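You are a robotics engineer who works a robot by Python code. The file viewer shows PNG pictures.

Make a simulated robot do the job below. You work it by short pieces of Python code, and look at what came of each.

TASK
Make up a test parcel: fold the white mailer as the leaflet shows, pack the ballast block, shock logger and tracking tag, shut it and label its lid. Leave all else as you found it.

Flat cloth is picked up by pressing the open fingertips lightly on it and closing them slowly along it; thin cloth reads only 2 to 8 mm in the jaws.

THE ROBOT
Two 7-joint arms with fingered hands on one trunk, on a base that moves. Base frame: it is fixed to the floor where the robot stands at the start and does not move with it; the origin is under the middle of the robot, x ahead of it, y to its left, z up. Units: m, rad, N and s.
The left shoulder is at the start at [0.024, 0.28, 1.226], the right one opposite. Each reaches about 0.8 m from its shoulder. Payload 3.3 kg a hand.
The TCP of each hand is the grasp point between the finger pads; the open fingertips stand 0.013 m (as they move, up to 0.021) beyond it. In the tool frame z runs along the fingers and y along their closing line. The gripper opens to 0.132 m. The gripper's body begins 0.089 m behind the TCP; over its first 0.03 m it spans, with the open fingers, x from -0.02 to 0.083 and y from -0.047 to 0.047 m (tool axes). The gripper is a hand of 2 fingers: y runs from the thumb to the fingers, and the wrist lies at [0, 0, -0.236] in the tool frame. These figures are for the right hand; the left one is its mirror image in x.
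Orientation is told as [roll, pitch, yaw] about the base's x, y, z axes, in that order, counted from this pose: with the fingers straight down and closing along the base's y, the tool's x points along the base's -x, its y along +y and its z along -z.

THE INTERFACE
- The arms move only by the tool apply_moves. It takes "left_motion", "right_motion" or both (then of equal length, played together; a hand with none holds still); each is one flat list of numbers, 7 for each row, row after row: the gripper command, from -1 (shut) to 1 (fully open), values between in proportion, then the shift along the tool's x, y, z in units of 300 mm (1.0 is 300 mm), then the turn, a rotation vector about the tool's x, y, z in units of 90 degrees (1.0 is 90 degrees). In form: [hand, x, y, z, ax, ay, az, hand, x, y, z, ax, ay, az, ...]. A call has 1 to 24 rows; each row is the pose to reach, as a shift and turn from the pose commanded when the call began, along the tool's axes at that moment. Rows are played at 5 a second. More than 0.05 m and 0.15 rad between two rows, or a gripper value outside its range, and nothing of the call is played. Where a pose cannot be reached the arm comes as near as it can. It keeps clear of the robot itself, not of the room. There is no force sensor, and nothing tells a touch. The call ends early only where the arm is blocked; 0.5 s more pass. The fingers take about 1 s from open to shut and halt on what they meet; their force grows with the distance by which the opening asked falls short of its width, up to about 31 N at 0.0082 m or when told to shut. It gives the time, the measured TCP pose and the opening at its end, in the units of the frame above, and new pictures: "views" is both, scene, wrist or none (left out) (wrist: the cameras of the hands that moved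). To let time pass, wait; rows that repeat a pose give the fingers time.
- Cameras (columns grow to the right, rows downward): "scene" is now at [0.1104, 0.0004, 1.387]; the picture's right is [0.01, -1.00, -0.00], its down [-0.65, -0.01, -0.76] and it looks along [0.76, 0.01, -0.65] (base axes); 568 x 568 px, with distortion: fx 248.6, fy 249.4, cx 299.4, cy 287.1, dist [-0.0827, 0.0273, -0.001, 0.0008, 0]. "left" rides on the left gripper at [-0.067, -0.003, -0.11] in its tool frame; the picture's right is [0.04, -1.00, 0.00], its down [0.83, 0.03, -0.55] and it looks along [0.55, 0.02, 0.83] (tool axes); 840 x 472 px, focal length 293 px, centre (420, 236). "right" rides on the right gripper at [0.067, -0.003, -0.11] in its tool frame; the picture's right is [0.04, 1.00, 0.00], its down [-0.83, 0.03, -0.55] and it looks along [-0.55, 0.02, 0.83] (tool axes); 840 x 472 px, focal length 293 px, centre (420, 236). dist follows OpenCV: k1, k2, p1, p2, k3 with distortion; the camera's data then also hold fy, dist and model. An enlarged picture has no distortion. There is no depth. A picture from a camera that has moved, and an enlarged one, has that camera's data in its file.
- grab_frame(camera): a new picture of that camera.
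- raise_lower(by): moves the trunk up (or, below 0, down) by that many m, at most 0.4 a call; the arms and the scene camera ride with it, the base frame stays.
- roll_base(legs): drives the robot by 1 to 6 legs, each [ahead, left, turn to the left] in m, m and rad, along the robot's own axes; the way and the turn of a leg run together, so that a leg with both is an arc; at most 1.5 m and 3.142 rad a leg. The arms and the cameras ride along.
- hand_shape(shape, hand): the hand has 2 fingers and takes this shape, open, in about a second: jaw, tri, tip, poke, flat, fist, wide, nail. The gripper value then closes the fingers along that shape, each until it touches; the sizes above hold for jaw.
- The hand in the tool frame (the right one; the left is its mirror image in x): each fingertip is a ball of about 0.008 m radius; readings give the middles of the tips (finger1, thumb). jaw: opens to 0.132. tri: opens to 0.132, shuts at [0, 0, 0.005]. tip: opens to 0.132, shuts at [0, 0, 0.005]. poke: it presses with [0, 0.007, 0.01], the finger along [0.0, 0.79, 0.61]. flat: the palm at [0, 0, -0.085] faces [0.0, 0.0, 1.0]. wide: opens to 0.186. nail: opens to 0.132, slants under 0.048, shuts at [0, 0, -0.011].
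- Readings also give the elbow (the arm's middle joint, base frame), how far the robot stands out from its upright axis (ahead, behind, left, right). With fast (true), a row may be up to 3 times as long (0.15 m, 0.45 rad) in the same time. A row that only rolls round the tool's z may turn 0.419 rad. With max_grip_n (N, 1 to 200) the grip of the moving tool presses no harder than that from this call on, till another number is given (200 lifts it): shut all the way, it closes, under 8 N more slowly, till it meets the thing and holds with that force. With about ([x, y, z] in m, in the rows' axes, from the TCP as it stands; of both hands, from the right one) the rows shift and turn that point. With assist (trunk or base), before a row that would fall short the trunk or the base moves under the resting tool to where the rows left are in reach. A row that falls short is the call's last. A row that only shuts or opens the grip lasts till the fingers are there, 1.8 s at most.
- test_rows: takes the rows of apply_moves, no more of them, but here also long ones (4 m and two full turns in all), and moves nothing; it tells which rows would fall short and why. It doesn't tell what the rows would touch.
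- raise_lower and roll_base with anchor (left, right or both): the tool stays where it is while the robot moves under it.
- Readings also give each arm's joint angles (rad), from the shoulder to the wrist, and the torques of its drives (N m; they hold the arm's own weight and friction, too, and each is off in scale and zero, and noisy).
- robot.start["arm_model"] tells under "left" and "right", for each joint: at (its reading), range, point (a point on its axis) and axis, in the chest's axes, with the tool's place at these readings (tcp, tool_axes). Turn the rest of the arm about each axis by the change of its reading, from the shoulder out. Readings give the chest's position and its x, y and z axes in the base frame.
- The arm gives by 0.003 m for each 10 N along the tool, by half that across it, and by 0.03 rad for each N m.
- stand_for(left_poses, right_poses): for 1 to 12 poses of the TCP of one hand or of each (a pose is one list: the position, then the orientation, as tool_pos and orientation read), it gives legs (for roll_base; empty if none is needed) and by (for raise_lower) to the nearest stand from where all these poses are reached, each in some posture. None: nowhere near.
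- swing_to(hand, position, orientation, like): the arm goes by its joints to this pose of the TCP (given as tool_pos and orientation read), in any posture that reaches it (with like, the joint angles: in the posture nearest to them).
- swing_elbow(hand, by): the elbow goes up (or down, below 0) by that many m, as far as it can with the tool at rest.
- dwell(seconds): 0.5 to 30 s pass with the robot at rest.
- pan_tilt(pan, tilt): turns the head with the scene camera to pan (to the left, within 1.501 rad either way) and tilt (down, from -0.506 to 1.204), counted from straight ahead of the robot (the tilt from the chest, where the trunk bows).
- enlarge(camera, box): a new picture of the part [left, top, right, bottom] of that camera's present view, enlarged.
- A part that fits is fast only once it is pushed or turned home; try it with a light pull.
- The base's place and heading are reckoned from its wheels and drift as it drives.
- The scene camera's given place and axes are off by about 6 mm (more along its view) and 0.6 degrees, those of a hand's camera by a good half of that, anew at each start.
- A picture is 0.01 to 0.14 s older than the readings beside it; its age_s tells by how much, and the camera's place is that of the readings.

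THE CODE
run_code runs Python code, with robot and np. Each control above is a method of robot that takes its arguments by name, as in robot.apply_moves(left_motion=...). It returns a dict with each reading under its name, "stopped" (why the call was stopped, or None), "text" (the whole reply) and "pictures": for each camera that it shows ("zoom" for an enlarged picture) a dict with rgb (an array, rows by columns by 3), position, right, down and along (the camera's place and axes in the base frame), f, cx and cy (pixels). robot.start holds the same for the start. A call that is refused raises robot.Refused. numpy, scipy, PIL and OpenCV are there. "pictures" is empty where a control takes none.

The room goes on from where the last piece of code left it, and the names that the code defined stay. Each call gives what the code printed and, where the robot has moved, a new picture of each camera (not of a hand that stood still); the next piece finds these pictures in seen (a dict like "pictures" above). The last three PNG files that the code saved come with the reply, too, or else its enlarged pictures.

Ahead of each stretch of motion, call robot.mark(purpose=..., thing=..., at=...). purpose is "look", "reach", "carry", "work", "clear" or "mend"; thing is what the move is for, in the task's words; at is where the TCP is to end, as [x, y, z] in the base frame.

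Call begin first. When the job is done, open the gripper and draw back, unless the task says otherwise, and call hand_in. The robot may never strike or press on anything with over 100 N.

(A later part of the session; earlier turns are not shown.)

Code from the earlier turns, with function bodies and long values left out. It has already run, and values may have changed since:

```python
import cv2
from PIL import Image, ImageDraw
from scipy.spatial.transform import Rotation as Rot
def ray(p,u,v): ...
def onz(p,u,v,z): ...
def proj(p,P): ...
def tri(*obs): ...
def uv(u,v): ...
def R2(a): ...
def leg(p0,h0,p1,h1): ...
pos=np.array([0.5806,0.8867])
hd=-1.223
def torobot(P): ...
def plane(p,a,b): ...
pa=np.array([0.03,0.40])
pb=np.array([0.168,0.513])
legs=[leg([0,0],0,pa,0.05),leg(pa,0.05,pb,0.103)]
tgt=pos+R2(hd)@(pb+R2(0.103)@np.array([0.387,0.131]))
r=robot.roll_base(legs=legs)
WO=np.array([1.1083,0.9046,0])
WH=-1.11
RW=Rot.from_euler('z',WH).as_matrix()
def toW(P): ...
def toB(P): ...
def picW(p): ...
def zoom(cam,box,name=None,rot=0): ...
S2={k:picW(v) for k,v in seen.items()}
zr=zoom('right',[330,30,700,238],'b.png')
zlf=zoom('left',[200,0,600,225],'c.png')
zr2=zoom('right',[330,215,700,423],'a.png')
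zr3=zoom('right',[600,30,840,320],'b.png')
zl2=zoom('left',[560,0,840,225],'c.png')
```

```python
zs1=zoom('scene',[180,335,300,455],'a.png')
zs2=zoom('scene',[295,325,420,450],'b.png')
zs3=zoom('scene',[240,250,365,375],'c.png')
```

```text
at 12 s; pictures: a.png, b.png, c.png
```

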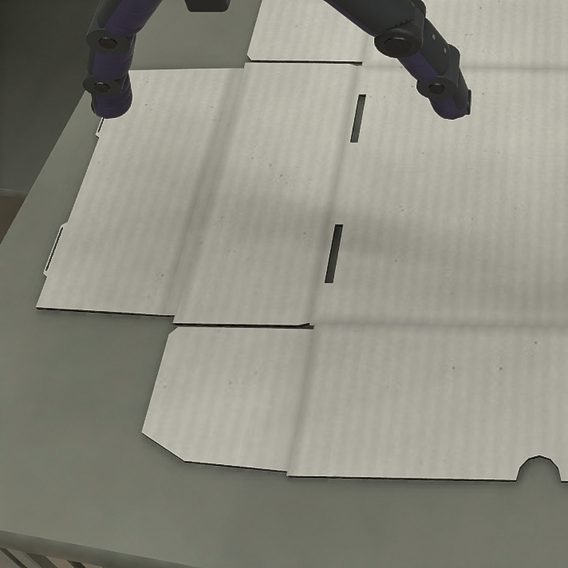

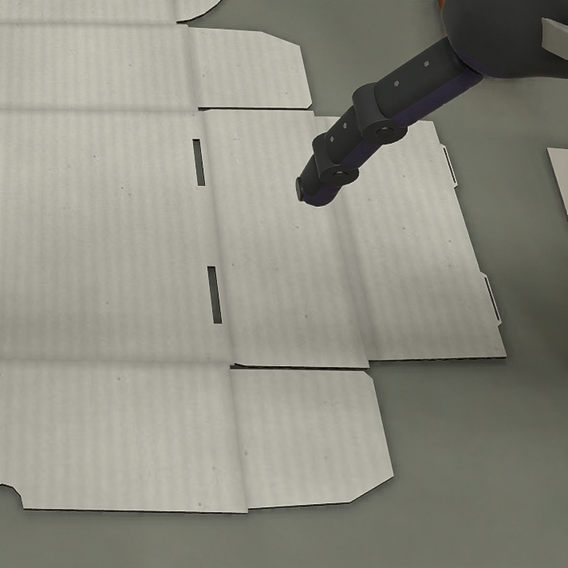

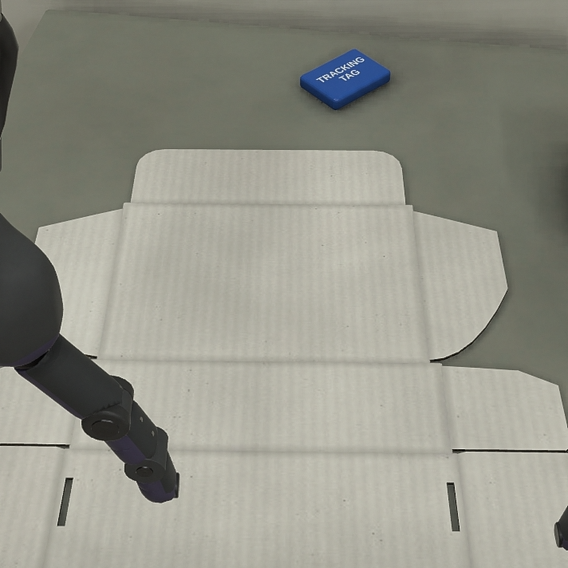

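```python
from scipy.optimize import least_squares
obs={
'slotFL_n':[('s',zs1,329.5,282.5),('r',zr3,645.5,220.5),('l',zlf,446.5,253.5)],
'slotFL_f':[('s',zs1,338.5,225),('r',zr3,616,265.5),('l',zlf,443.5,172)],
'slotBL_n':[('s',zs1,355,142),('r',zr3,575.5,330),('l',zlf,437.5,22)],
'slotBL_f':[('s',zs1,362,94.5),('r',zr3,553,364.5)],
'slotFR_n':[('s',zs2,217.5,323),('r',zr,389.5,280),('l',zl2,459.5,240.5)],
'slotFR_f':[('s',zs2,211,266.5),('r',zr,375.5,347.5),('l',zl2,491.5,157.5)],
'slotBR_n':[('s',zs2,201.5,185.5),('r',zr2,355,20),('l',zl2,553,2.5)],
'slotBR_f':[('s',zs2,196.5,139),('r',zr2,345.5,70.5)],
'fwL':[('s',zs1,287,475.5),('r',zr3,756.5,55.5),('l',zlf,446,433)],
'fwR':[('s',zs2,248,512.5),('r',zr,429,36.5),('l',zl2,393.5,423.5)],
'notchL':[('s',zs1,516,480),('r',zr,768,59),('l',zlf,650,429.5)],
'earFL1':[('s',zs1,185,461),('l',zlf,351,426)],
'earFL2':[('s',zs1,142,432),('l',zlf,302,406.5)],
'earFR1':[('s',zs2,351,501.5),('r',zr,295,45),('l',zl2,495,412.5)],
'earFR2':[('s',zs2,394,475.5),('r',zr,228,77),('l',zl2,553,391)],
'sideL_F':[('s',zs1,36.5,307),('l',zlf,124,295.5)],
'outL_F':[('s',zs1,173.5,322.5),('l',zlf,285,306),('r',zr3,788,192)],
'sideR_F':[('s',zs2,506.5,356.5),('r',zr,45,225.5),('l',zl2,783,267.5)],
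'outR_F':[('s',zs2,369.5,367),('r',zr,218.5,218.5),('l',zl2,609,287)],
'sideR_B':[('s',zs2,433,121.5),('r',zr2,65,82)],
'outR_B':[('s',zs2,313.5,110.5),('r',zr2,200,98)],
'earBR1':[('s',zs2,262,31.5),('r',zr2,234,182)],
'earBR2':[('s',zs2,299.5,45),('r',zr2,195.5,166)],
'dustR1':[('s',zs3,507.5,288),('r',zr2,220,260)],
'dustR2':[('s',zs3,496.5,231),('r',zr2,215,313)],
'lidR':[('s',zs3,412.5,205.5),('r',zr2,294,338.5)],
'bwR':[('s',zs3,442,364),('r',zr2,313,190.5)],
'cutFL':[('s',zs1,314,327.5),('l',zlf,440.5,304.5),('r',zr3,675,183.5)],
'cutFR':[('s',zs2,230,367),('l',zl2,445.5,292),('r',zr,391.5,226)],
'cutBR':[('s',zs2,198,108),('r',zr2,331,103)],
'cutBL':[('s',zs1,362,63),('r',zr3,542.5,387)],
'label':[('s',S2['scene'],383,298),('r',S2['right'],366,372)],
}
del obs['label']
names=list(obs)
X0=np.array([tri(*[o[1:] for o in obs[n]])[0] for n in names])
def pert(p,c):
    q=dict(p);R=Rot.from_rotvec(c[3:]).as_matrix();q['position']=p['position']+c[:3]
    for k in('right','down','along'): q[k]=R@p[k]
    return q
def res(x):
    C=dict(zip('srl',x[:18].reshape(3,6)));X=x[18:].reshape(-1,3);out=[]
    for n,P in zip(names,X):
        for c,p,u,v in obs[n]:
            out+=list((proj(pert(p,C[c]),P)-[u,v])/1.0)
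    out+=list(C['s']/[.005,.005,.005,.008,.008,.008])+list(C['r']/[.003,.003,.003,.005,.005,.005])+list(C['l']/[.003,.003,.003,.005,.005,.005])
    for n,P in zip(names,X):
        if n.startswith('slot') : out.append((P[2]-X[0][2])/0.0005)
    return np.array(out)
sol=least_squares(res,np.r_[np.zeros(18),X0.ravel()])
print(np.sqrt(np.mean(sol.fun**2)));print(sol.x[:18].reshape(3,6))
PT=dict(zip(names,sol.x[18:].reshape(-1,3)))
for n,x0 in zip(names,X0): print(n,PT[n],x0)
```

```text
0.3140877064259142
[[ 0.0006  0.0017  0.0023  0.0063  0.0073 -0.0044]
 [-0.0018  0.0012 -0.0019  0.0017  0.0004  0.0015]
 [ 0.0016 -0.0018  0.0011 -0.0008 -0.0054  0.0028]]
slotFL_n [0.3912 0.1331 0.7781] [0.3916 0.1311 0.7812]
slotFL_f [0.425  0.1329 0.7779] [0.4252 0.1311 0.7802]
slotBL_n [0.478  0.1319 0.7781] [0.478  0.1298 0.7809]
slotBL_f [0.5119 0.1317 0.778 ] [0.5131 0.1275 0.7809]
slotFR_n [ 0.3875 -0.1074  0.7783] [ 0.3879 -0.1083  0.7802]
slotFR_f [ 0.4214 -0.1078  0.7781] [ 0.4218 -0.1088  0.7796]
slotBR_n [ 0.4745 -0.1087  0.778 ] [ 0.4751 -0.11    0.7791]
slotBR_f [ 0.5082 -0.1092  0.7782] [ 0.5085 -0.1122  0.7842]
fwL [0.2958 0.1385 0.7777] [0.297  0.1365 0.7806]
fwR [ 0.2921 -0.1102  0.7782] [ 0.2928 -0.1109  0.7801]
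notchL [0.294  0.0253 0.7783] [0.2949 0.0242 0.7806]
earFL1 [0.3021 0.1908 0.7776] [0.3027 0.1881 0.7828]
earFL2 [0.3151 0.2158 0.7779] [0.3156 0.2126 0.7835]
earFR1 [ 0.2969 -0.1624  0.7792] [ 0.2976 -0.1632  0.7811]
earFR2 [ 0.3088 -0.1876  0.7792] [ 0.3094 -0.1883  0.7812]
sideL_F [0.3776 0.2924 0.7775] [0.3769 0.2869 0.7847]
outL_F [0.3693 0.2145 0.7778] [0.37   0.2113 0.7814]
sideR_F [ 0.3691 -0.2657  0.779 ] [ 0.3694 -0.2663  0.7812]
outR_F [ 0.3631 -0.1884  0.7787] [ 0.3635 -0.1892  0.7805]
sideR_B [ 0.5218 -0.2682  0.7787] [ 0.5238 -0.2703  0.7829]
outR_B [ 0.5305 -0.1907  0.7784] [ 0.532  -0.193   0.7829]
earBR1 [ 0.5962 -0.1667  0.7795] [ 0.599  -0.1693  0.7822]
earBR2 [ 0.5851 -0.1916  0.7779] [ 0.588  -0.1942  0.7807]
dustR1 [ 0.6754 -0.1714  0.7765] [ 0.6804 -0.1742  0.7775]
dustR2 [ 0.7353 -0.172   0.777 ] [ 0.742  -0.1749  0.777 ]
lidR [ 0.7643 -0.109   0.7775] [ 0.7702 -0.1114  0.778 ]
bwR [ 0.6039 -0.1148  0.7772] [ 0.6062 -0.1175  0.7802]
cutFL [0.3669 0.1375 0.7779] [0.3676 0.1355 0.7808]
cutFR [ 0.3634 -0.111   0.7778] [ 0.3639 -0.1119  0.7794]
cutBR [ 0.533  -0.1135  0.7768] [ 0.5341 -0.1163  0.7814]
cutBL [0.5363 0.1355 0.7769] [0.5371 0.1311 0.7803]
at 12 s; pictures: none, as the robot has not moved
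```

```python
zoom('scene',[355,335,405,385],'a.png')
zoom('scene',[240,320,290,370],'b.png')
zoom('scene',[180,320,230,370],'c.png')
print([m for m in dir(robot) if not m.startswith('_')])
import inspect
for m in ['apply_moves','hand_shape','test_rows','swing_to','raise_lower','mark','stand_for']:
    try: print(m,inspect.signature(getattr(robot,m)))
    except Exception as e: print(m,e)
```

```text
['Refused', 'start']
apply_moves (**given)
hand_shape (**given)
test_rows (**given)
swing_to (**given)
raise_lower (**given)
mark (**given)
stand_for (**given)
at 12 s; pictures: a.png, b.png, c.png
```

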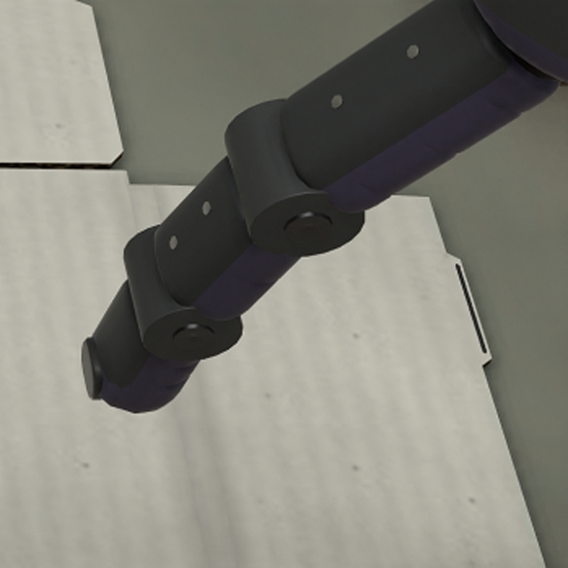

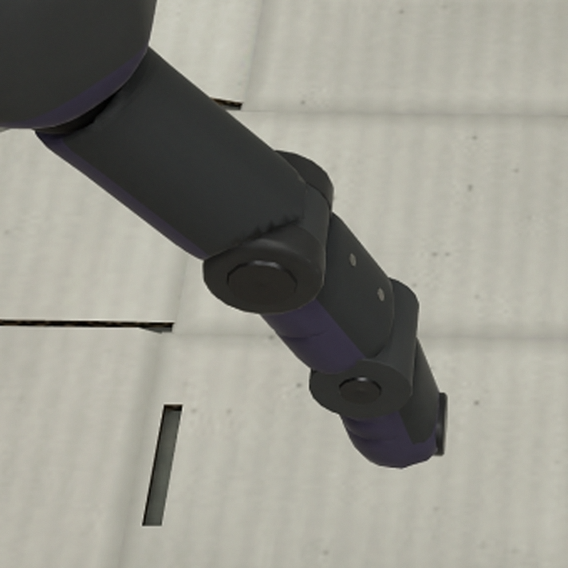

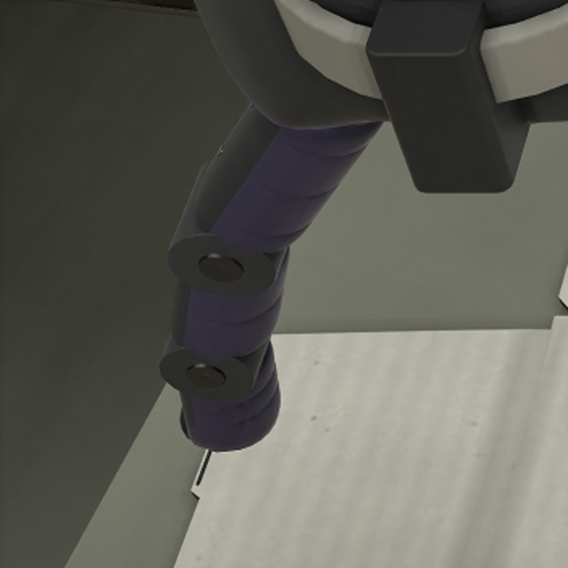

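```python
R0=np.diag([-1.,1,-1])
def E2R(e): return Rot.from_euler('xyz',e).as_matrix()@R0
def R2E(R): return Rot.from_matrix(R@R0).as_euler('xyz')
def Rx(a): return Rot.from_euler('x',a,degrees=True).as_matrix()
def Ry(a): return Rot.from_euler('y',a,degrees=True).as_matrix()
def Rz(a): return Rot.from_euler('z',a,degrees=True).as_matrix()
LAST=r
def meas(h,r=None):
    r=r or LAST
    return toW(r[h+'_tool_pos']),RW.T@E2R(r[h+'_orientation'])
AM=robot.start['arm_model']
def chestW(r=None):
    r=r or LAST
    return toW(r['chest position']),RW.T@np.array(r['chest axes']).T
def fk(h,q,chest=None):
    m=AM[h];R=np.eye(3);t=np.zeros(3);pts=[];axs=[]
    for i in range(7):
        p=np.array(m['point'][i]);a=np.array(m['axis'][i]);a=a/np.linalg.norm(a)
        pts.append(R@p+t);axs.append(R@a)
        Ri=Rot.from_rotvec(a*(q[i]-m['at'][i])).as_matrix()
        t=R@(p-Ri@p)+t;R=R@Ri
    c,C=chest or chestW()
    return c+C@(R@np.array(m['tcp'])+t),C@R@np.array(m['tool_axes']).T,c+np.array(pts)@C.T,np.array(axs)@C.T
for h in('left','right'):
    p,R,pts,axs=fk(h,LAST[h+'_joint angles']);print(p,meas(h)[0]);print(R-meas(h)[1]);print(pts)
CAM=dict(zip('srl',sol.x[:18].reshape(3,6)))
sc=pert(S2['scene'],CAM['s']);rc=pert(S2['right'],CAM['r']);lc=pert(S2['left'],CAM['l'])
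ZT=0.775
print('front edge',onz(sc,150,440,ZT),onz(sc,560,513,ZT),onz(lc,281,223,ZT),onz(lc,839,273,ZT))
print('left edge',onz(lc,186,0,ZT),onz(lc,239,205,ZT),onz(sc,243,252,ZT))
print('stand',tri((sc,439,429),(rc,284,57)),tri((sc,419,359),(rc,302,236)))
print('standtop',onz(sc,470,303,1.033))
print('tag',tri((sc,316,266),(rc,473,413)),'logger',onz(rc,324,296,ZT+0.02),'label',tri((sc,382,298),(rc,366,372)),tri((sc,406,299),(rc,309,369)))
```

```text
[0.3853 0.1267 0.9745] [0.3879 0.1266 0.973 ]
[[-0.      0.0009  0.0042]
 [ 0.0009 -0.     -0.0009]
 [-0.0041 -0.0009  0.    ]]
[[0.025  0.2108 1.2259]
 [0.0251 0.2769 1.2259]
 [0.1039 0.2937 1.2595]
 [0.2967 0.3069 1.3305]
 [0.3605 0.1251 1.2772]
 [0.385  0.1268 1.2108]
 [0.3851 0.1268 1.1558]]
[ 0.3584 -0.1961  0.9802] [ 0.3616 -0.1964  0.9791]
[[-0.     -0.0011  0.0034]
 [-0.0012 -0.     -0.0003]
 [-0.0034 -0.0003  0.    ]]
[[ 0.0245 -0.2174  1.226 ]
 [ 0.0245 -0.2835  1.226 ]
 [ 0.0941 -0.3166  1.2671]
 [ 0.2717 -0.3708  1.3559]
 [ 0.334  -0.1952  1.2832]
 [ 0.3578 -0.196   1.2165]
 [ 0.3579 -0.1961  1.1615]]
front edge [0.2853 0.3448 0.775 ] [ 0.1676 -0.4863  0.775 ] [0.2777 0.3008 0.775 ] [ 0.1686 -0.4413  0.775 ]
left edge [0.4923 0.3144 0.775 ] [0.3041 0.3429 0.775 ] [1.0536 0.2617 0.775 ]
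stand (array([ 0.3084, -0.316 ,  0.7854]), [0.0002, 0.0002]) (array([ 0.4985, -0.3357,  0.7804]), [0.0013, 0.0013])
standtop [ 0.4671 -0.3521  1.033 ]
tag (array([ 0.9421, -0.061 ,  0.7755]), [0.0021, 0.0021]) logger [ 0.5882 -0.3176  0.795 ] label (array([ 0.6754, -0.2565,  0.8501]), [0.0009, 0.0009]) (array([ 0.6699, -0.3326,  0.8508]), [0.0016, 0.0016])
at 12 s; pictures: none, as the robot has not moved
```

```python
from scipy.spatial.transform import Slerp
CMD={h:(*meas(h),1.0) for h in('left','right')}
def O(yaw=0,pitch=0,roll=0):
    # fingers down, turned by yaw; then leaned about the frame's y (pitch) and x (roll)
    return Rx(roll)@Ry(pitch)@Rz(yaw)@R0
def ang(A,B): return np.linalg.norm(Rot.from_matrix(A.T@B).as_rotvec())
def lerp(a,b,t):
    R=a[1]@Rot.from_rotvec(t*Rot.from_matrix(a[1].T@b[1]).as_rotvec()).as_matrix()
    return (np.array(a[0])*(1-t)+np.array(b[0])*t,R,a[2]*(1-t)+b[2]*t)
def path(start,keys,step=0.04,astep=0.135):
    out=[];a=start
    for k in keys:
        st=k[3] if len(k)>3 else step
        b=(np.array(k[0],float),k[1],k[2])
        n=max(1,int(np.ceil(max(np.linalg.norm(b[0]-a[0])/st,ang(a[1],b[1])/astep)-1e-6)))
        out+=[lerp(a,b,(i+1)/n) for i in range(n)];a=b
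    return out
def stretch(start,rows,n):
    if len(rows)==n: return rows
    al=[start]+rows;out=[]
    for i in range(1,n+1):
        s=i*len(rows)/n;j=min(int(s),len(rows)-1);out.append(lerp(al[j],al[j+1],s-j))
    return out
def enc(c,rows):
    o=[]
    for p,R,g in rows:
        o+=[float(np.clip(g,-1,1)),*map(float,c[1].T@(p-c[0])/0.3),*map(float,Rot.from_matrix(c[1].T@R).as_rotvec()/(np.pi/2))]
    return o
def report(r,hs=('left','right')):
    for h in hs:
        p,R=meas(h,r);c=CMD[h]
        print(h,'pos',p,'err',(p-c[0])*1000,'rot',np.degrees(Rot.from_matrix(R@c[1].T).as_rotvec()).round(1),'w',r[h+'_width'],'tips',r[h+'_fingertips'],'\n    q',r[h+'_joint angles'],'tau',r[h+'_joint torques'])
    extra={k:v for k,v in r.items() if k not in BASEKEYS}
    print('t',r['time'],'stopped',r['stopped'],extra,'chest',toW(r['chest position']))
BASEKEYS=set(robot.start.keys())
def play(left=None,right=None,quiet=False,**kw):
    global LAST
    M={h:v for h,v in(('left',left),('right',right)) if v}
    n=max(len(v) for v in M.values())
    M={h:stretch(CMD[h],v,n) for h,v in M.items()}
    nch=int(np.ceil(n/24));sz=int(np.ceil(n/nch))
    for i in range(0,n,sz):
        r=robot.apply_moves(**{h+'_motion':enc(CMD[h],v[i:i+sz]) for h,v in M.items()},**kw)
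        LAST=r
        for h,v in M.items(): CMD[h]=v[i:i+sz][-1]
        if r['stopped'] or any(k not in BASEKEYS for k in r):
            print('!!',r['text']);report(r);raise RuntimeError('check the reply')
    if not quiet: report(r)
    return r
def go(left=None,right=None,step=0.04,**kw):
    return play(left and path(CMD['left'],left,step),right and path(CMD['right'],right,step),**kw)
def test(left=None,right=None):
    M={h:v for h,v in(('left',left),('right',right)) if v}
    n=max(len(v) for v in M.values())
    M={h:[(np.array(k[0],float),k[1],k[2]) for k in v]+[(np.array(v[-1][0],float),v[-1][1],v[-1][2])]*(n-len(v)) for h,v in M.items()}
    t=robot.test_rows(**{h+'_motion':enc(CMD[h],v) for h,v in M.items()})
    print(t['text']);return t
def G(w): return w/0.132*2-1
def mark(purpose,thing,at): robot.mark(purpose=purpose,thing=thing,at=[float(x) for x in toB(at)])
def shape(s,h):
    global LAST
    LAST=robot.hand_shape(shape=s,hand=h);CMD[h]=(CMD[h][0],CMD[h][1],1.0);return LAST
L1=[([0.47,0.075,0.81],O(0,0,-12),-1)]
R1=[([0.295,-0.05,0.83],O(90),G(0.044))]
test(L1,R1)
```

```text
every row is in reach
left fingertips at the last pose, as now bent (base frame): [[1.448, 0.549, 0.791], [1.318, 0.484, 0.821]]
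right fingertips at the last pose, as now bent (base frame): [[1.16, 0.686, 0.826], [1.226, 0.554, 0.826]]
at 12 s; pictures: scene
```

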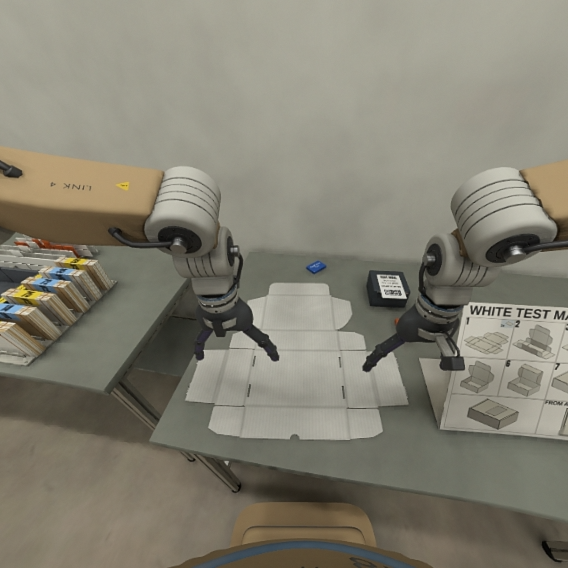

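```python
mark('reach','white mailer, front wall',[0.295,-0.05,0.81])
shape('nail','right');print(LAST['right_fingertips'],LAST['right_width'])
r=go([([0.47,0.075,0.81],O(0,0,-12),-1)],[([0.295,-0.05,0.81],O(90),G(0.044))])
```

```text
[[0.0, 0.0743, 0.0041], [0.0006, -0.074, 0.0048]] 0.1317
!! time: 16.7
left_tool_pos: [1.3857, 0.5156, 0.8088]
left_orientation: [-0.204, -0.004, -1.113]
left_width: 0.0
left_shape: jaw
left_fingertips: [[-0.0007, 0.0039, 0.005], [-0.0003, -0.0052, 0.003]]
left_joint angles: [1.536, -0.009, -2.161, 0.97, -0.845, 0.361, -2.014]
left_joint torques: [15.21, 0.62, 3.38, -3.01, 0.39, 0.1, -0.32]
left_elbow: [1.4736, 0.7353, 1.1997]
right_tool_pos: [1.1923, 0.6189, 0.81]
right_orientation: [-0.001, -0.004, 0.462]
right_width: 0.0419
right_shape: nail
right_fingertips: [[0.0006, 0.0287, -0.0108], [-0.0002, -0.0305, -0.0116]]
right_joint angles: [1.669, -0.166, -2.185, 1.716, -0.935, -0.01, 0.278]
right_joint torques: [10.59, -0.31, 4.1, -0.13, 0.06, -0.07, -0.34]
right_elbow: [1.0525, 0.5349, 1.2343]
left joints allow a turn about the tool's z of: [1.222, -6.283]
right joints allow a turn about the tool's z of: [2.967, -1.396]
trunk travel left (down, up): [-0.508, 0.253]
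robot x, y, heading: [1.108, 0.9048, -1.11]
stands out: [0.562, 0.311, 0.344, 0.34]
chest position: [1.1085, 0.8955, 1.2285]
chest axes: [[0.4434, -0.8961, -0.0216], [0.8963, 0.4435, -0.0003], [0.0099, -0.0192, 0.9998]]
head pan, tilt: [0.01, 0.707]
left pos [0.4718 0.0755 0.8088] err [ 1.7759  0.4935 -1.2   ] rot [ 0.3 -0.2 -0.2] w 0.0 tips [[-0.0007, 0.0039, 0.005], [-0.0003, -0.0052, 0.003]] 
    q [1.536, -0.009, -2.161, 0.97, -0.845, 0.361, -2.014] tau [15.21, 0.62, 3.38, -3.01, 0.39, 0.1, -0.32]
right pos [ 0.2933 -0.0518  0.81  ] err [-1.7473 -1.8011  0.    ] rot [ 0.2 -0.1  0.1] w 0.0419 tips [[0.0006, 0.0287, -0.0108], [-0.0002, -0.0305, -0.0116]] 
    q [1.669, -0.166, -2.185, 1.716, -0.935, -0.01, 0.278] tau [10.59, -0.31, 4.1, -0.13, 0.06, -0.07, -0.34]
t 16.7 stopped None {"left joints allow a turn about the tool's z of": [1.222, -6.283], "right joints allow a turn about the tool's z of": [2.967, -1.396]} chest [ 0.0082 -0.0039  1.2285]
Traceback (most recent call last):
  File "code18", line 4, in <module>
    r=go([([0.47,0.075,0.81],O(0,0,-12),-1)],[([0.295,-0.05,0.81],O(90),G(0.044))])
  File "code17", line 52, in go
    return play(left and path(CMD['left'],left,step),right and path(CMD['right'],right,step),**kw)
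  File "code17", line 48, in play
    print('!!',r['text']);report(r);raise RuntimeError('check the reply')
                                    ^^^^^^^^^^^^^^^^^^^^^^^^^^^^^^^^^^^^^
RuntimeError: check the reply
at 17 s; pictures: scene, right, left
```

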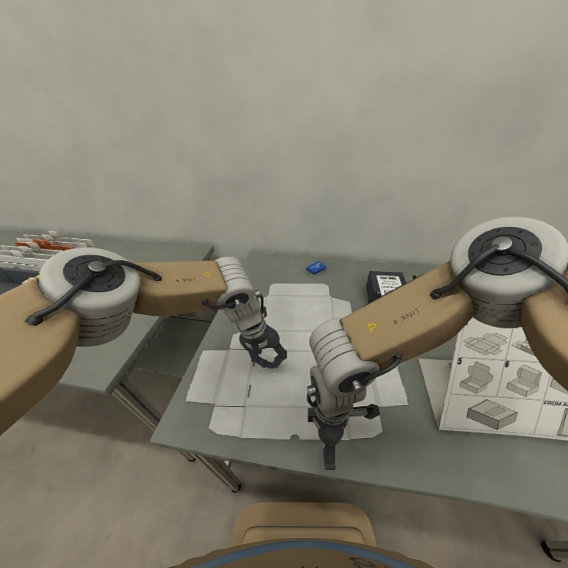

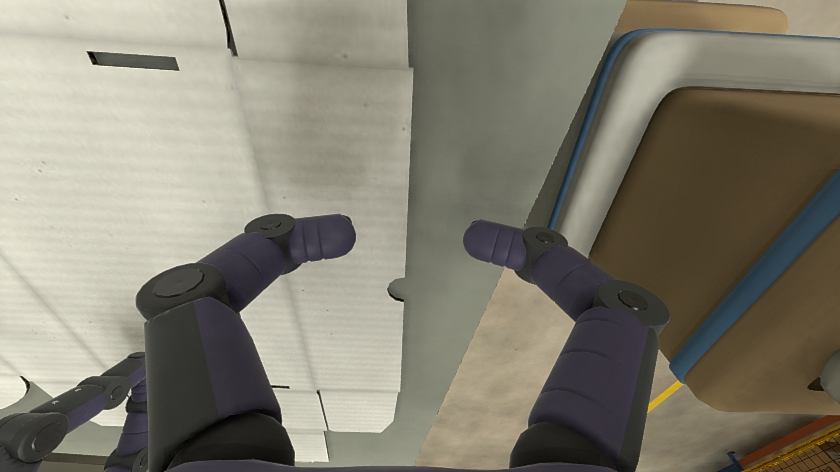

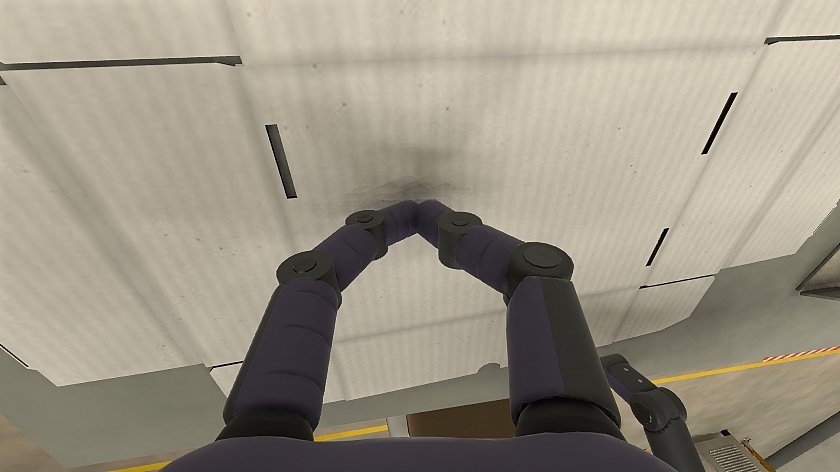

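```python
BASEKEYS|={"left joints allow a turn about the tool's z of","right joints allow a turn about the tool's z of"}
def rect(p,o,ex,ey,ra,rb,sc=4000,grid=0.01,name=None):
    a=np.arange(ra[0],ra[1],1/sc);b=np.arange(rb[0],rb[1],1/sc)
    A,B=np.meshgrid(a,b);P=np.array(o)+A[...,None]*np.array(ex)+B[...,None]*np.array(ey)
    q=proj(p,P.reshape(-1,3)).reshape(A.shape+(2,)).astype(np.float32)
    im=cv2.remap(p['rgb'],q[...,0],q[...,1],cv2.INTER_CUBIC)
    if grid:
        ov=im.copy()
        for g in np.arange(np.ceil(ra[0]/grid)*grid,ra[1],grid):
            x=int(round((g-ra[0])*sc));cv2.line(ov,(x,0),(x,im.shape[0]),(255,0,0),1);cv2.putText(im,'%d'%round(g*1000),(x+2,12),0,0.35,(0,0,255),1);cv2.putText(ov,'%d'%round(g*1000),(x+2,12),0,0.35,(0,0,255),1)
        for g in np.arange(np.ceil(rb[0]/grid)*grid,rb[1],grid):
            y=int(round((g-rb[0])*sc));cv2.line(ov,(0,y),(im.shape[1],y),(255,0,0),1);cv2.putText(im,'%d'%round(g*1000),(2,y-2),0,0.35,(0,0,255),1);cv2.putText(ov,'%d'%round(g*1000),(2,y-2),0,0.35,(0,0,255),1)
        im=cv2.addWeighted(im,0.7,ov,0.3,0)
    if name: Image.fromarray(im).save(name)
    return im
p,R=meas('right')
zz=zoom('right',[220,150,620,375])
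rect(zz,p,R[:,1],R[:,2],(-0.08,0.08),(-0.06,0.02),6000,name='a.png')
zoom('right',[440,195,580,285],'b.png')
zoom('left',[580,330,740,472],'c.png')
```

```text
at 17 s; pictures: a.png, b.png, c.png
```

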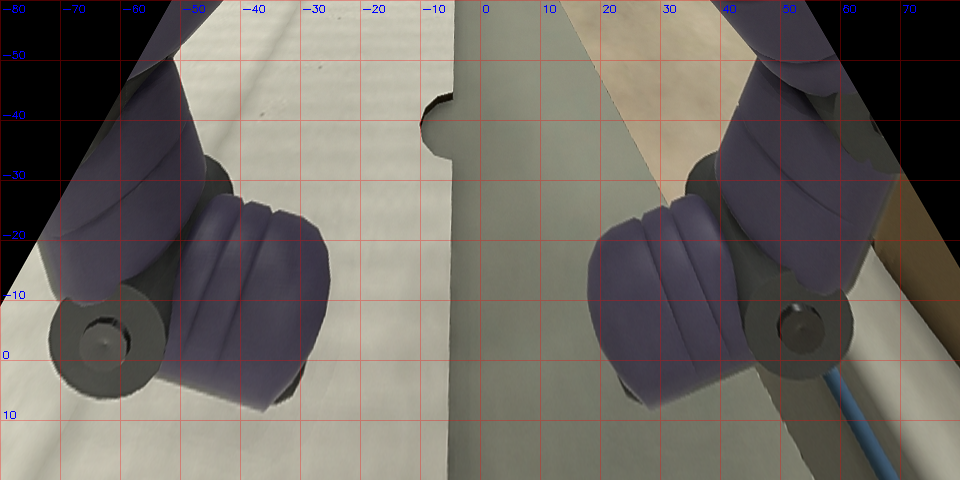

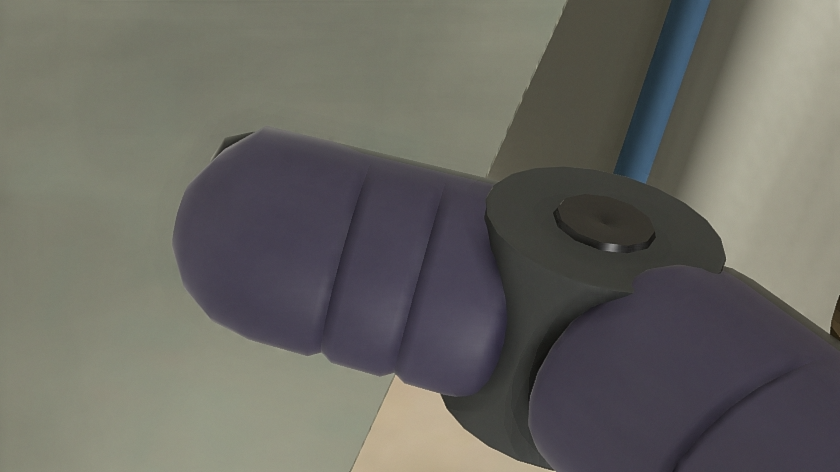

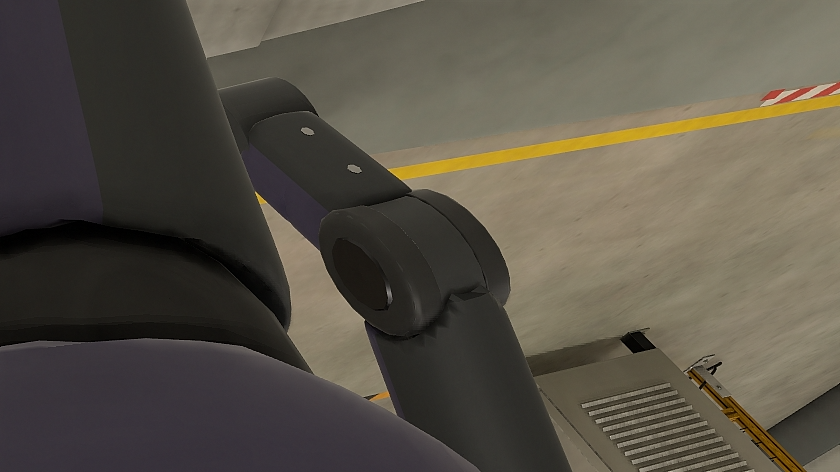

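```python
S={k:picW(v) for k,v in seen.items()}
print([onz(S['right'],u,v,0.778) for u,v in[(413,69),(408,200),(400,392)]])
print([onz(S['left'],u,v,0.778) for u,v in[(292,198),(271,125),(733,93),(704,154)]])
mark('reach','white mailer, front wall',[0.314,-0.05,0.777])
r=go([([0.468,0.075,0.796],O(0,0,-12),-1),([0.468,0.075,0.787],O(0,0,-12),-1,0.005)],
     [([0.313,-0.05,0.786],O(90,-8),G(0.044),0.02),([0.313,-0.05,0.777],O(90,-8),G(0.044),0.005)])
```

```text
[array([ 0.2982, -0.1087,  0.778 ]), array([ 0.299, -0.048,  0.778]), array([0.302 , 0.1425, 0.778 ])]
[array([0.4771, 0.1334, 0.778 ]), array([0.5111, 0.1326, 0.778 ]), array([ 0.5065, -0.1074,  0.778 ]), array([ 0.4724, -0.1082,  0.778 ])]
left pos [0.4683 0.0771 0.7939] err [0.3278 2.0936 6.9   ] rot [ 0.1 -0.2  0. ] w 0.0 tips [[0.0007, 0.0021, 0.0031], [-0.0006, -0.0062, 0.0044]] 
    q [1.499, -0.026, -2.182, 0.918, -0.822, 0.37, -2.03] tau [8.25, -0.81, 1.11, -2.36, 0.94, -0.74, -0.36]
right pos [ 0.3103 -0.0523  0.7794] err [-2.7069 -2.3339  2.4   ] rot [-0.2  0.4  0.4] w 0.0424 tips [[-0.0003, 0.0289, -0.0124], [0.0, -0.0309, -0.0127]] 
    q [1.504, -0.154, -2.135, 1.639, -1.058, -0.248, 0.213] tau [9.36, -0.42, 3.47, -0.59, -0.15, -0.44, -0.35]
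t 18.0 stopped None {} chest [ 0.0052 -0.002   1.2289]
at 18 s; pictures: scene, right, left
```

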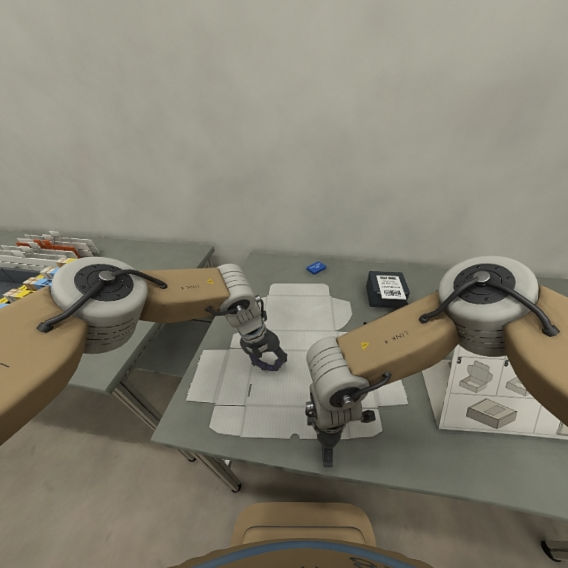

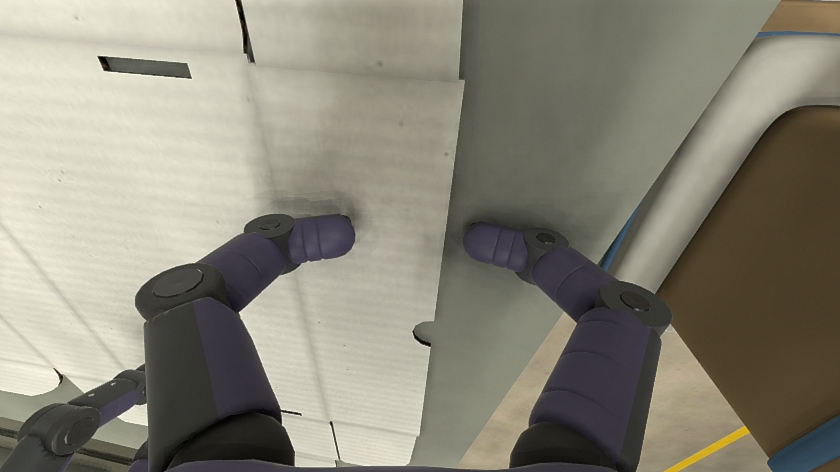

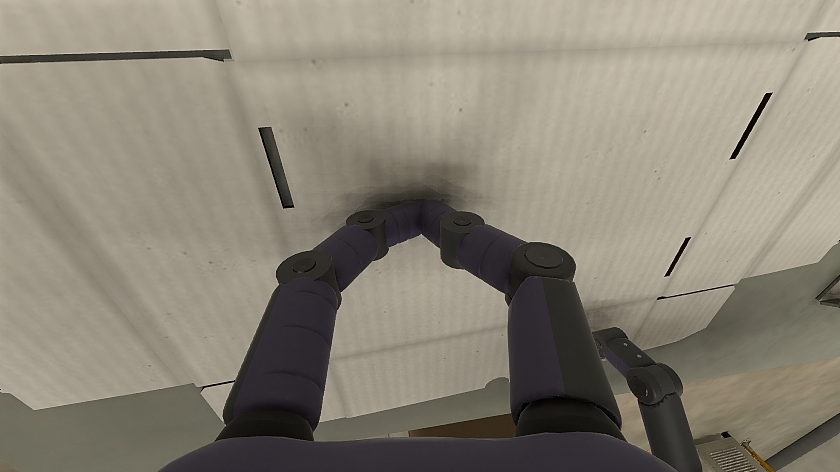

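```python
ZT=0.778;ZC=0.781
S={k:picW(v) for k,v in seen.items()}
print([onz(S['right'],u,v,ZC) for u,v in[(464,80),(444,240),(420,436)]])
p,R=meas('right');print('tip',p+R@np.array(LAST['right_fingertips'][0]))
mark('work','white mailer, front wall',[0.326,-0.05,0.778])
r=go(right=[([0.327,-0.05,0.777],O(90,-8),G(0.044),0.004)])
zoom('right',[400,185,580,286],'a.png')
```

```text
[array([ 0.2987, -0.1085,  0.781 ]), array([ 0.2995, -0.0462,  0.781 ]), array([0.3015, 0.1408, 0.781 ])]
tip [ 0.28   -0.0522  0.7879]
left pos [0.4683 0.0771 0.7939] err [0.3278 2.0936 6.9   ] rot [ 0.2 -0.1 -0.1] w 0.0 tips [[0.0007, 0.0021, 0.0031], [-0.0006, -0.0062, 0.0044]] 
    q [1.497, -0.028, -2.183, 0.913, -0.822, 0.374, -2.03] tau [7.57, -1.23, 1.04, -2.53, 0.91, -0.74, -0.35]
right pos [ 0.3233 -0.051   0.7801] err [-3.652  -0.9998  3.1   ] rot [-0.3  0.7  0.3] w 0.0445 tips [[0.0001, 0.0329, -0.0115], [0.0, -0.0309, -0.0127]] 
    q [1.511, -0.15, -2.131, 1.585, -1.045, -0.209, 0.161] tau [10.04, -0.58, 2.53, -1.25, -0.27, -1.18, -0.3]
t 19.2 stopped None {} chest [ 0.0047 -0.002   1.2287]
at 19 s; pictures: scene, right, a.png
```

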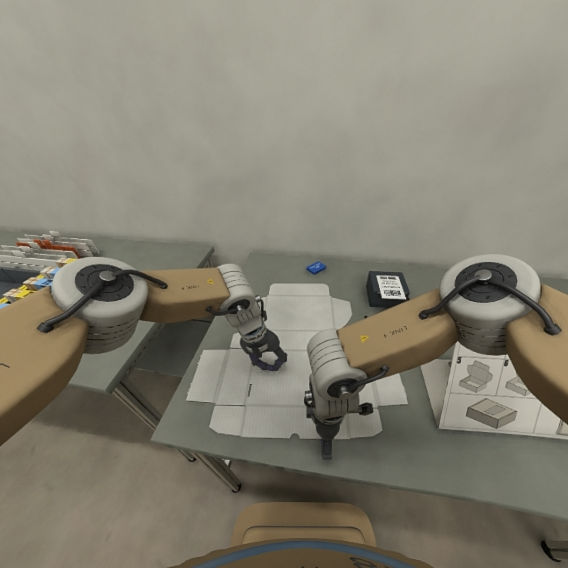

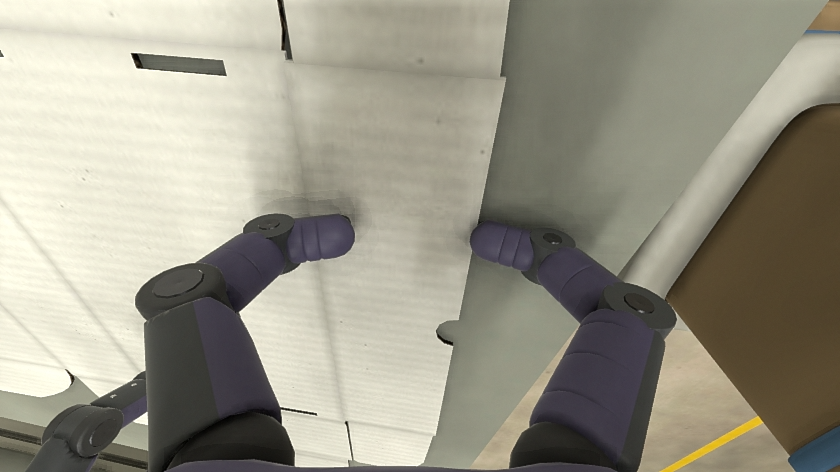

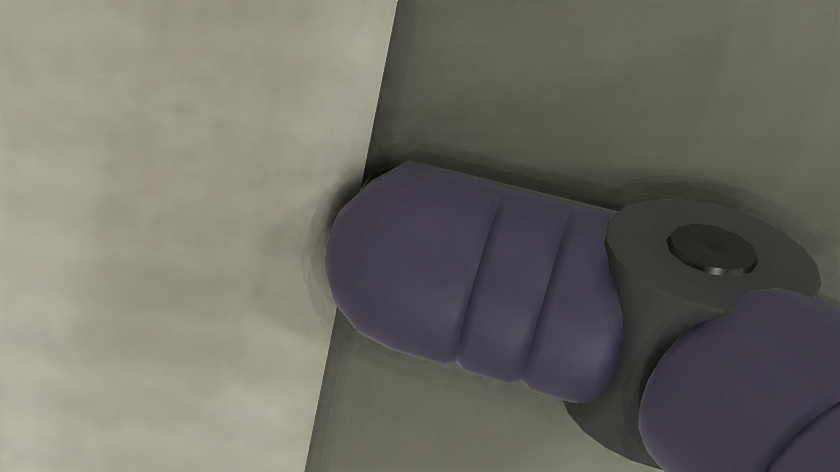

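```python
g=G(0.044)
r=go(right=[([0.331,-0.05,0.7775],O(90,-8),g,0.002)])
zoom('right',[400,185,580,286],'a.png')
r=go(right=[([0.3315,-0.05,0.783],O(90,-8),g,0.003),([0.333,-0.05,0.792],O(90,-8),g,0.005)])
zoom('right',[400,185,580,286],'b.png')
zoom('left',[420,280,760,472],'c.png')
```

```text
left pos [0.4684 0.077  0.7939] err [0.4173 2.0492 6.9   ] rot [ 0.3 -0.3 -0.1] w 0.0 tips [[0.0007, 0.0021, 0.0031], [-0.0006, -0.0062, 0.0044]] 
    q [1.497, -0.03, -2.183, 0.908, -0.822, 0.375, -2.032] tau [7.8, -1.23, 1.11, -1.79, 0.77, -0.58, -0.34]
right pos [ 0.3253 -0.0494  0.7818] err [-5.7336  0.6157  4.3   ] rot [-0.1  1.   0.4] w 0.0451 tips [[-0.0004, 0.0321, -0.0104], [0.0008, -0.0305, -0.0109]] 
    q [1.513, -0.15, -2.131, 1.576, -1.044, -0.199, 0.148] tau [11.65, 1.04, 2.25, -2.7, -0.03, -2.0, -0.33]
t 20.3 stopped None {} chest [ 0.0043 -0.0013  1.2295]
left pos [0.4726 0.0765 0.7941] err [4.6227 1.5245 7.1   ] rot [-0.2 -0.2  0.1] w 0.0 tips [[0.0007, 0.0021, 0.0031], [-0.0002, -0.007, 0.0047]] 
    q [1.497, -0.026, -2.18, 0.913, -0.82, 0.372, -2.03] tau [6.42, -0.21, 0.27, -0.42, -0.58, 0.17, -0.32]
right pos [ 0.3309 -0.0508  0.7923] err [-2.05   -0.7545  0.3   ] rot [-0.2  0.2  0.2] w 0.0381 tips [[0.0003, 0.0231, -0.013], [0.0008, -0.0305, -0.0109]] 
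    q [1.541, -0.143, -2.112, 1.604, -1.066, -0.201, 0.169] tau [11.2, -0.98, 4.25, 0.45, -0.02, -0.26, -0.3]
t 21.8 stopped None {} chest [ 0.0082 -0.0032  1.2285]
at 22 s; pictures: scene, right, a.png, b.png, c.png
```

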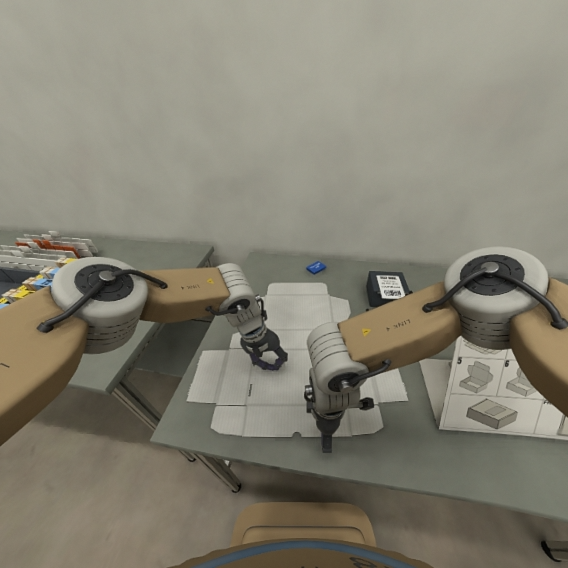

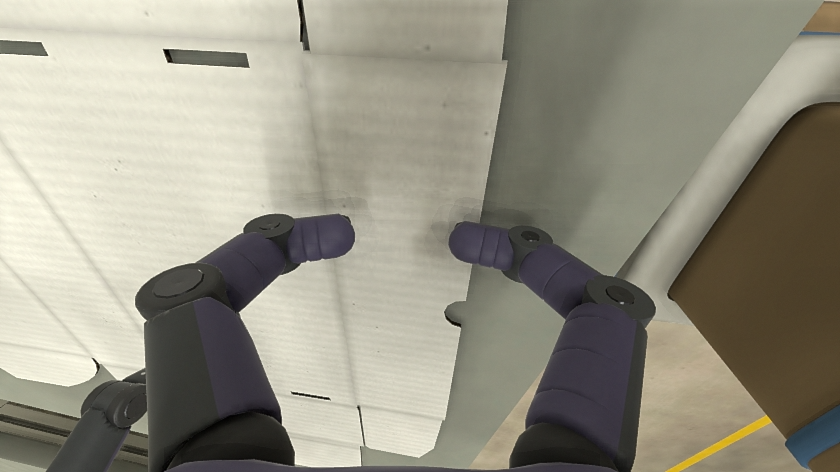

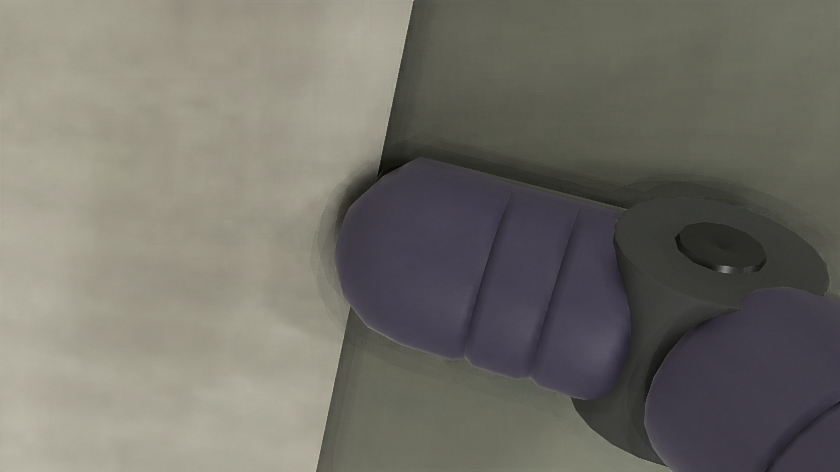

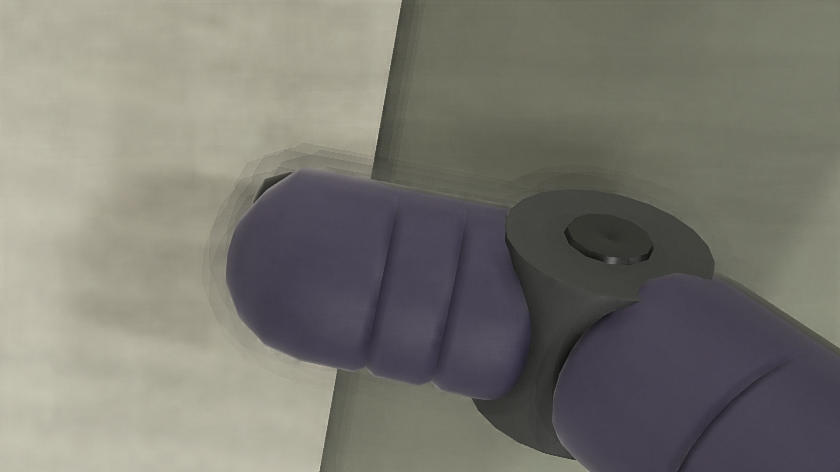

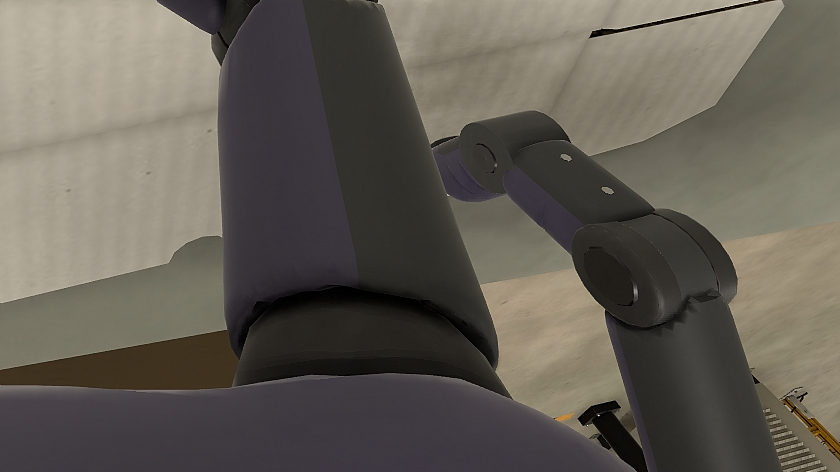

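```python
S={k:picW(v) for k,v in seen.items()}
q1=zoom('right',[280,20,560,177],'a.png')
q2=zoom('right',[330,280,560,472],'b.png')
q3=zoom('scene',[200,380,400,450],'c.png')
```

```text
at 22 s; pictures: a.png, b.png, c.png
```

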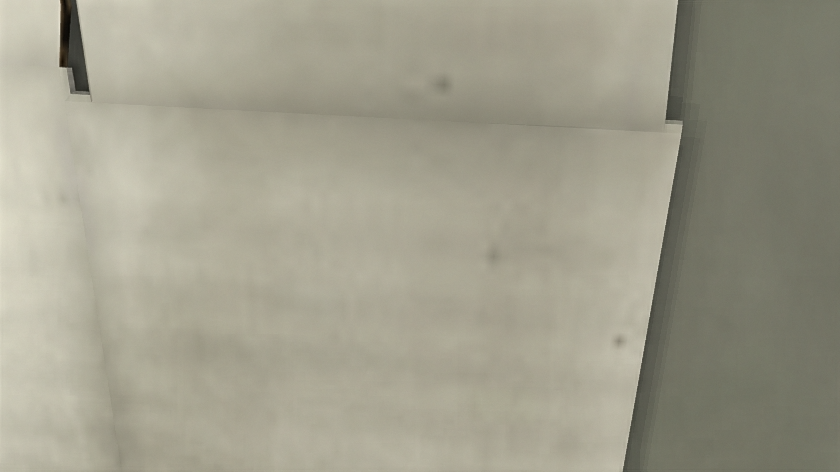

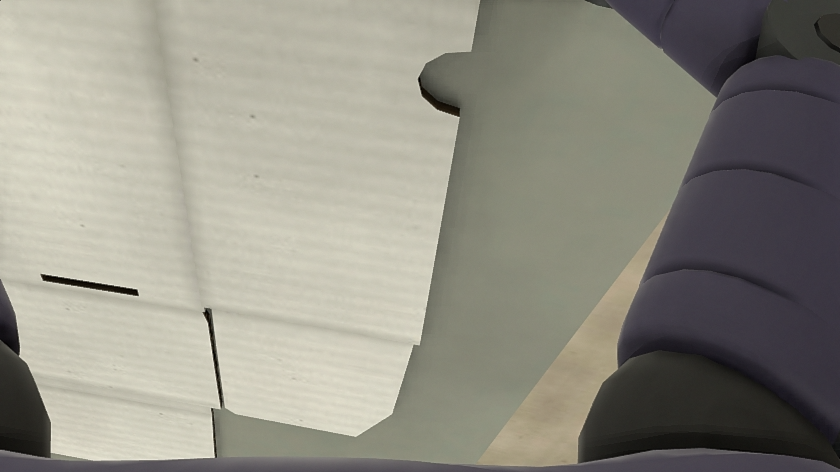

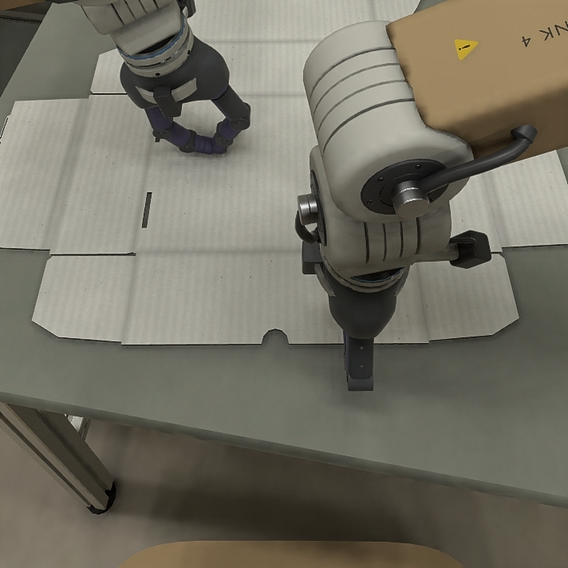

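```python
e1=onz(q1,682,125,ZC);e2=onz(q2,420,345,ZC);print(e1,e2)
y0=0.052;xe=np.interp(y0,[e1[1],e2[1]],[e1[0],e2[0]]);print(xe)
g=G(0.026);Rr=O(90,-10)
xc=xe+0.012 # TCP x at first touch
zc=0.7785
keys=[([xc-0.012,y0,0.790],Rr,g,0.03),([xc-0.009,y0,zc-0.0015],Rr,g,0.007),([xc+0.010,y0,zc-0.001],Rr,g,0.005)]
for th in range(4,72,6):
    pre=np.interp(th,[0,20,70],[0.012,0.012,0.007]);rad=0.072-pre;t=np.radians(th)
    keys.append(([xc+0.072-rad*np.cos(t),y0,zc+rad*np.sin(t)],Rr,g))
print(keys[-1][0])
mark('mend','white mailer, front wall',keys[-1][0])
r=go(right=keys)
```

```text
[ 0.3042 -0.114   0.781 ] [0.3026 0.1379 0.781 ]
0.30316270330556205
[np.float64(0.3649313939893936), 0.052, np.float64(0.839580020351084)]
!! time: 22.9
left_tool_pos: [1.3869, 0.5154, 0.7941]
left_orientation: [-0.213, -0.005, -1.108]
left_width: 0.0
left_shape: jaw
left_fingertips: [[0.0007, 0.0021, 0.0031], [-0.0002, -0.007, 0.0047]]
left_joint angles: [1.504, -0.021, -2.175, 0.923, -0.822, 0.368, -2.026]
left_joint torques: [6.5, -0.34, 0.29, -0.12, -0.56, 0.37, -0.33]
left_elbow: [1.4667, 0.7339, 1.1846]
right_tool_pos: [1.2532, 0.6239, 0.7912]
right_orientation: [-0.158, 0.006, 0.462]
right_width: 0.0285
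right_shape: nail
right_fingertips: [[0.0002, 0.0198, -0.0125], [0.0003, -0.0221, -0.0121]]
right_joint angles: [1.466, -0.305, -2.028, 1.44, -1.175, -0.222, 0.187]
right_joint torques: [10.42, -1.23, 4.4, 0.4, 0.08, -0.28, -0.31]
right_elbow: [1.0835, 0.5668, 1.1834]
right hand out of reach, approached as far as the arm can: row 3 (row 3: the arm would meet the robot's body; short by 0.023 m and 0.0 rad)
right joints allow a turn about the tool's z of: [2.967, 0.0]
trunk travel left (down, up): [-0.508, 0.253]
robot x, y, heading: [1.1079, 0.9048, -1.11]
stands out: [0.563, 0.311, 0.343, 0.345]
chest position: [1.1096, 0.8953, 1.2265]
chest axes: [[0.4434, -0.8961, -0.021], [0.8963, 0.4435, -0.0005], [0.0098, -0.0186, 0.9998]]
head pan, tilt: [0.01, 0.707]
left pos [0.4725 0.0765 0.7941] err [4.4886 1.4794 7.1   ] rot [-0.2 -0.3  0.1] w 0.0 tips [[0.0007, 0.0021, 0.0031], [-0.0002, -0.007, 0.0047]] 
    q [1.504, -0.021, -2.175, 0.923, -0.822, 0.368, -2.026] tau [6.5, -0.34, 0.29, -0.12, -0.56, 0.37, -0.33]
right pos [0.3159 0.005  0.7912] err [-49.0773 -47.0297 -48.38  ] rot [-0.3  0.9  0.1] w 0.0285 tips [[0.0002, 0.0198, -0.0125], [0.0003, -0.0221, -0.0121]] 
    q [1.466, -0.305, -2.028, 1.44, -1.175, -0.222, 0.187] tau [10.42, -1.23, 4.4, 0.4, 0.08, -0.28, -0.31]
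t 22.9 stopped None {'right hand out of reach, approached as far as the arm can': "row 3 (row 3: the arm would meet the robot's body; short by 0.023 m and 0.0 rad)"} chest [ 0.0089 -0.003   1.2265]
Traceback (most recent call last):
  File "code24", line 13, in <module>
    r=go(right=keys)
  File "code17", line 52, in go
    return play(left and path(CMD['left'],left,step),right and path(CMD['right'],right,step),**kw)
  File "code17", line 48, in play
    print('!!',r['text']);report(r);raise RuntimeError('check the reply')
                                    ^^^^^^^^^^^^^^^^^^^^^^^^^^^^^^^^^^^^^
RuntimeError: check the reply
at 23 s; pictures: scene, right
```

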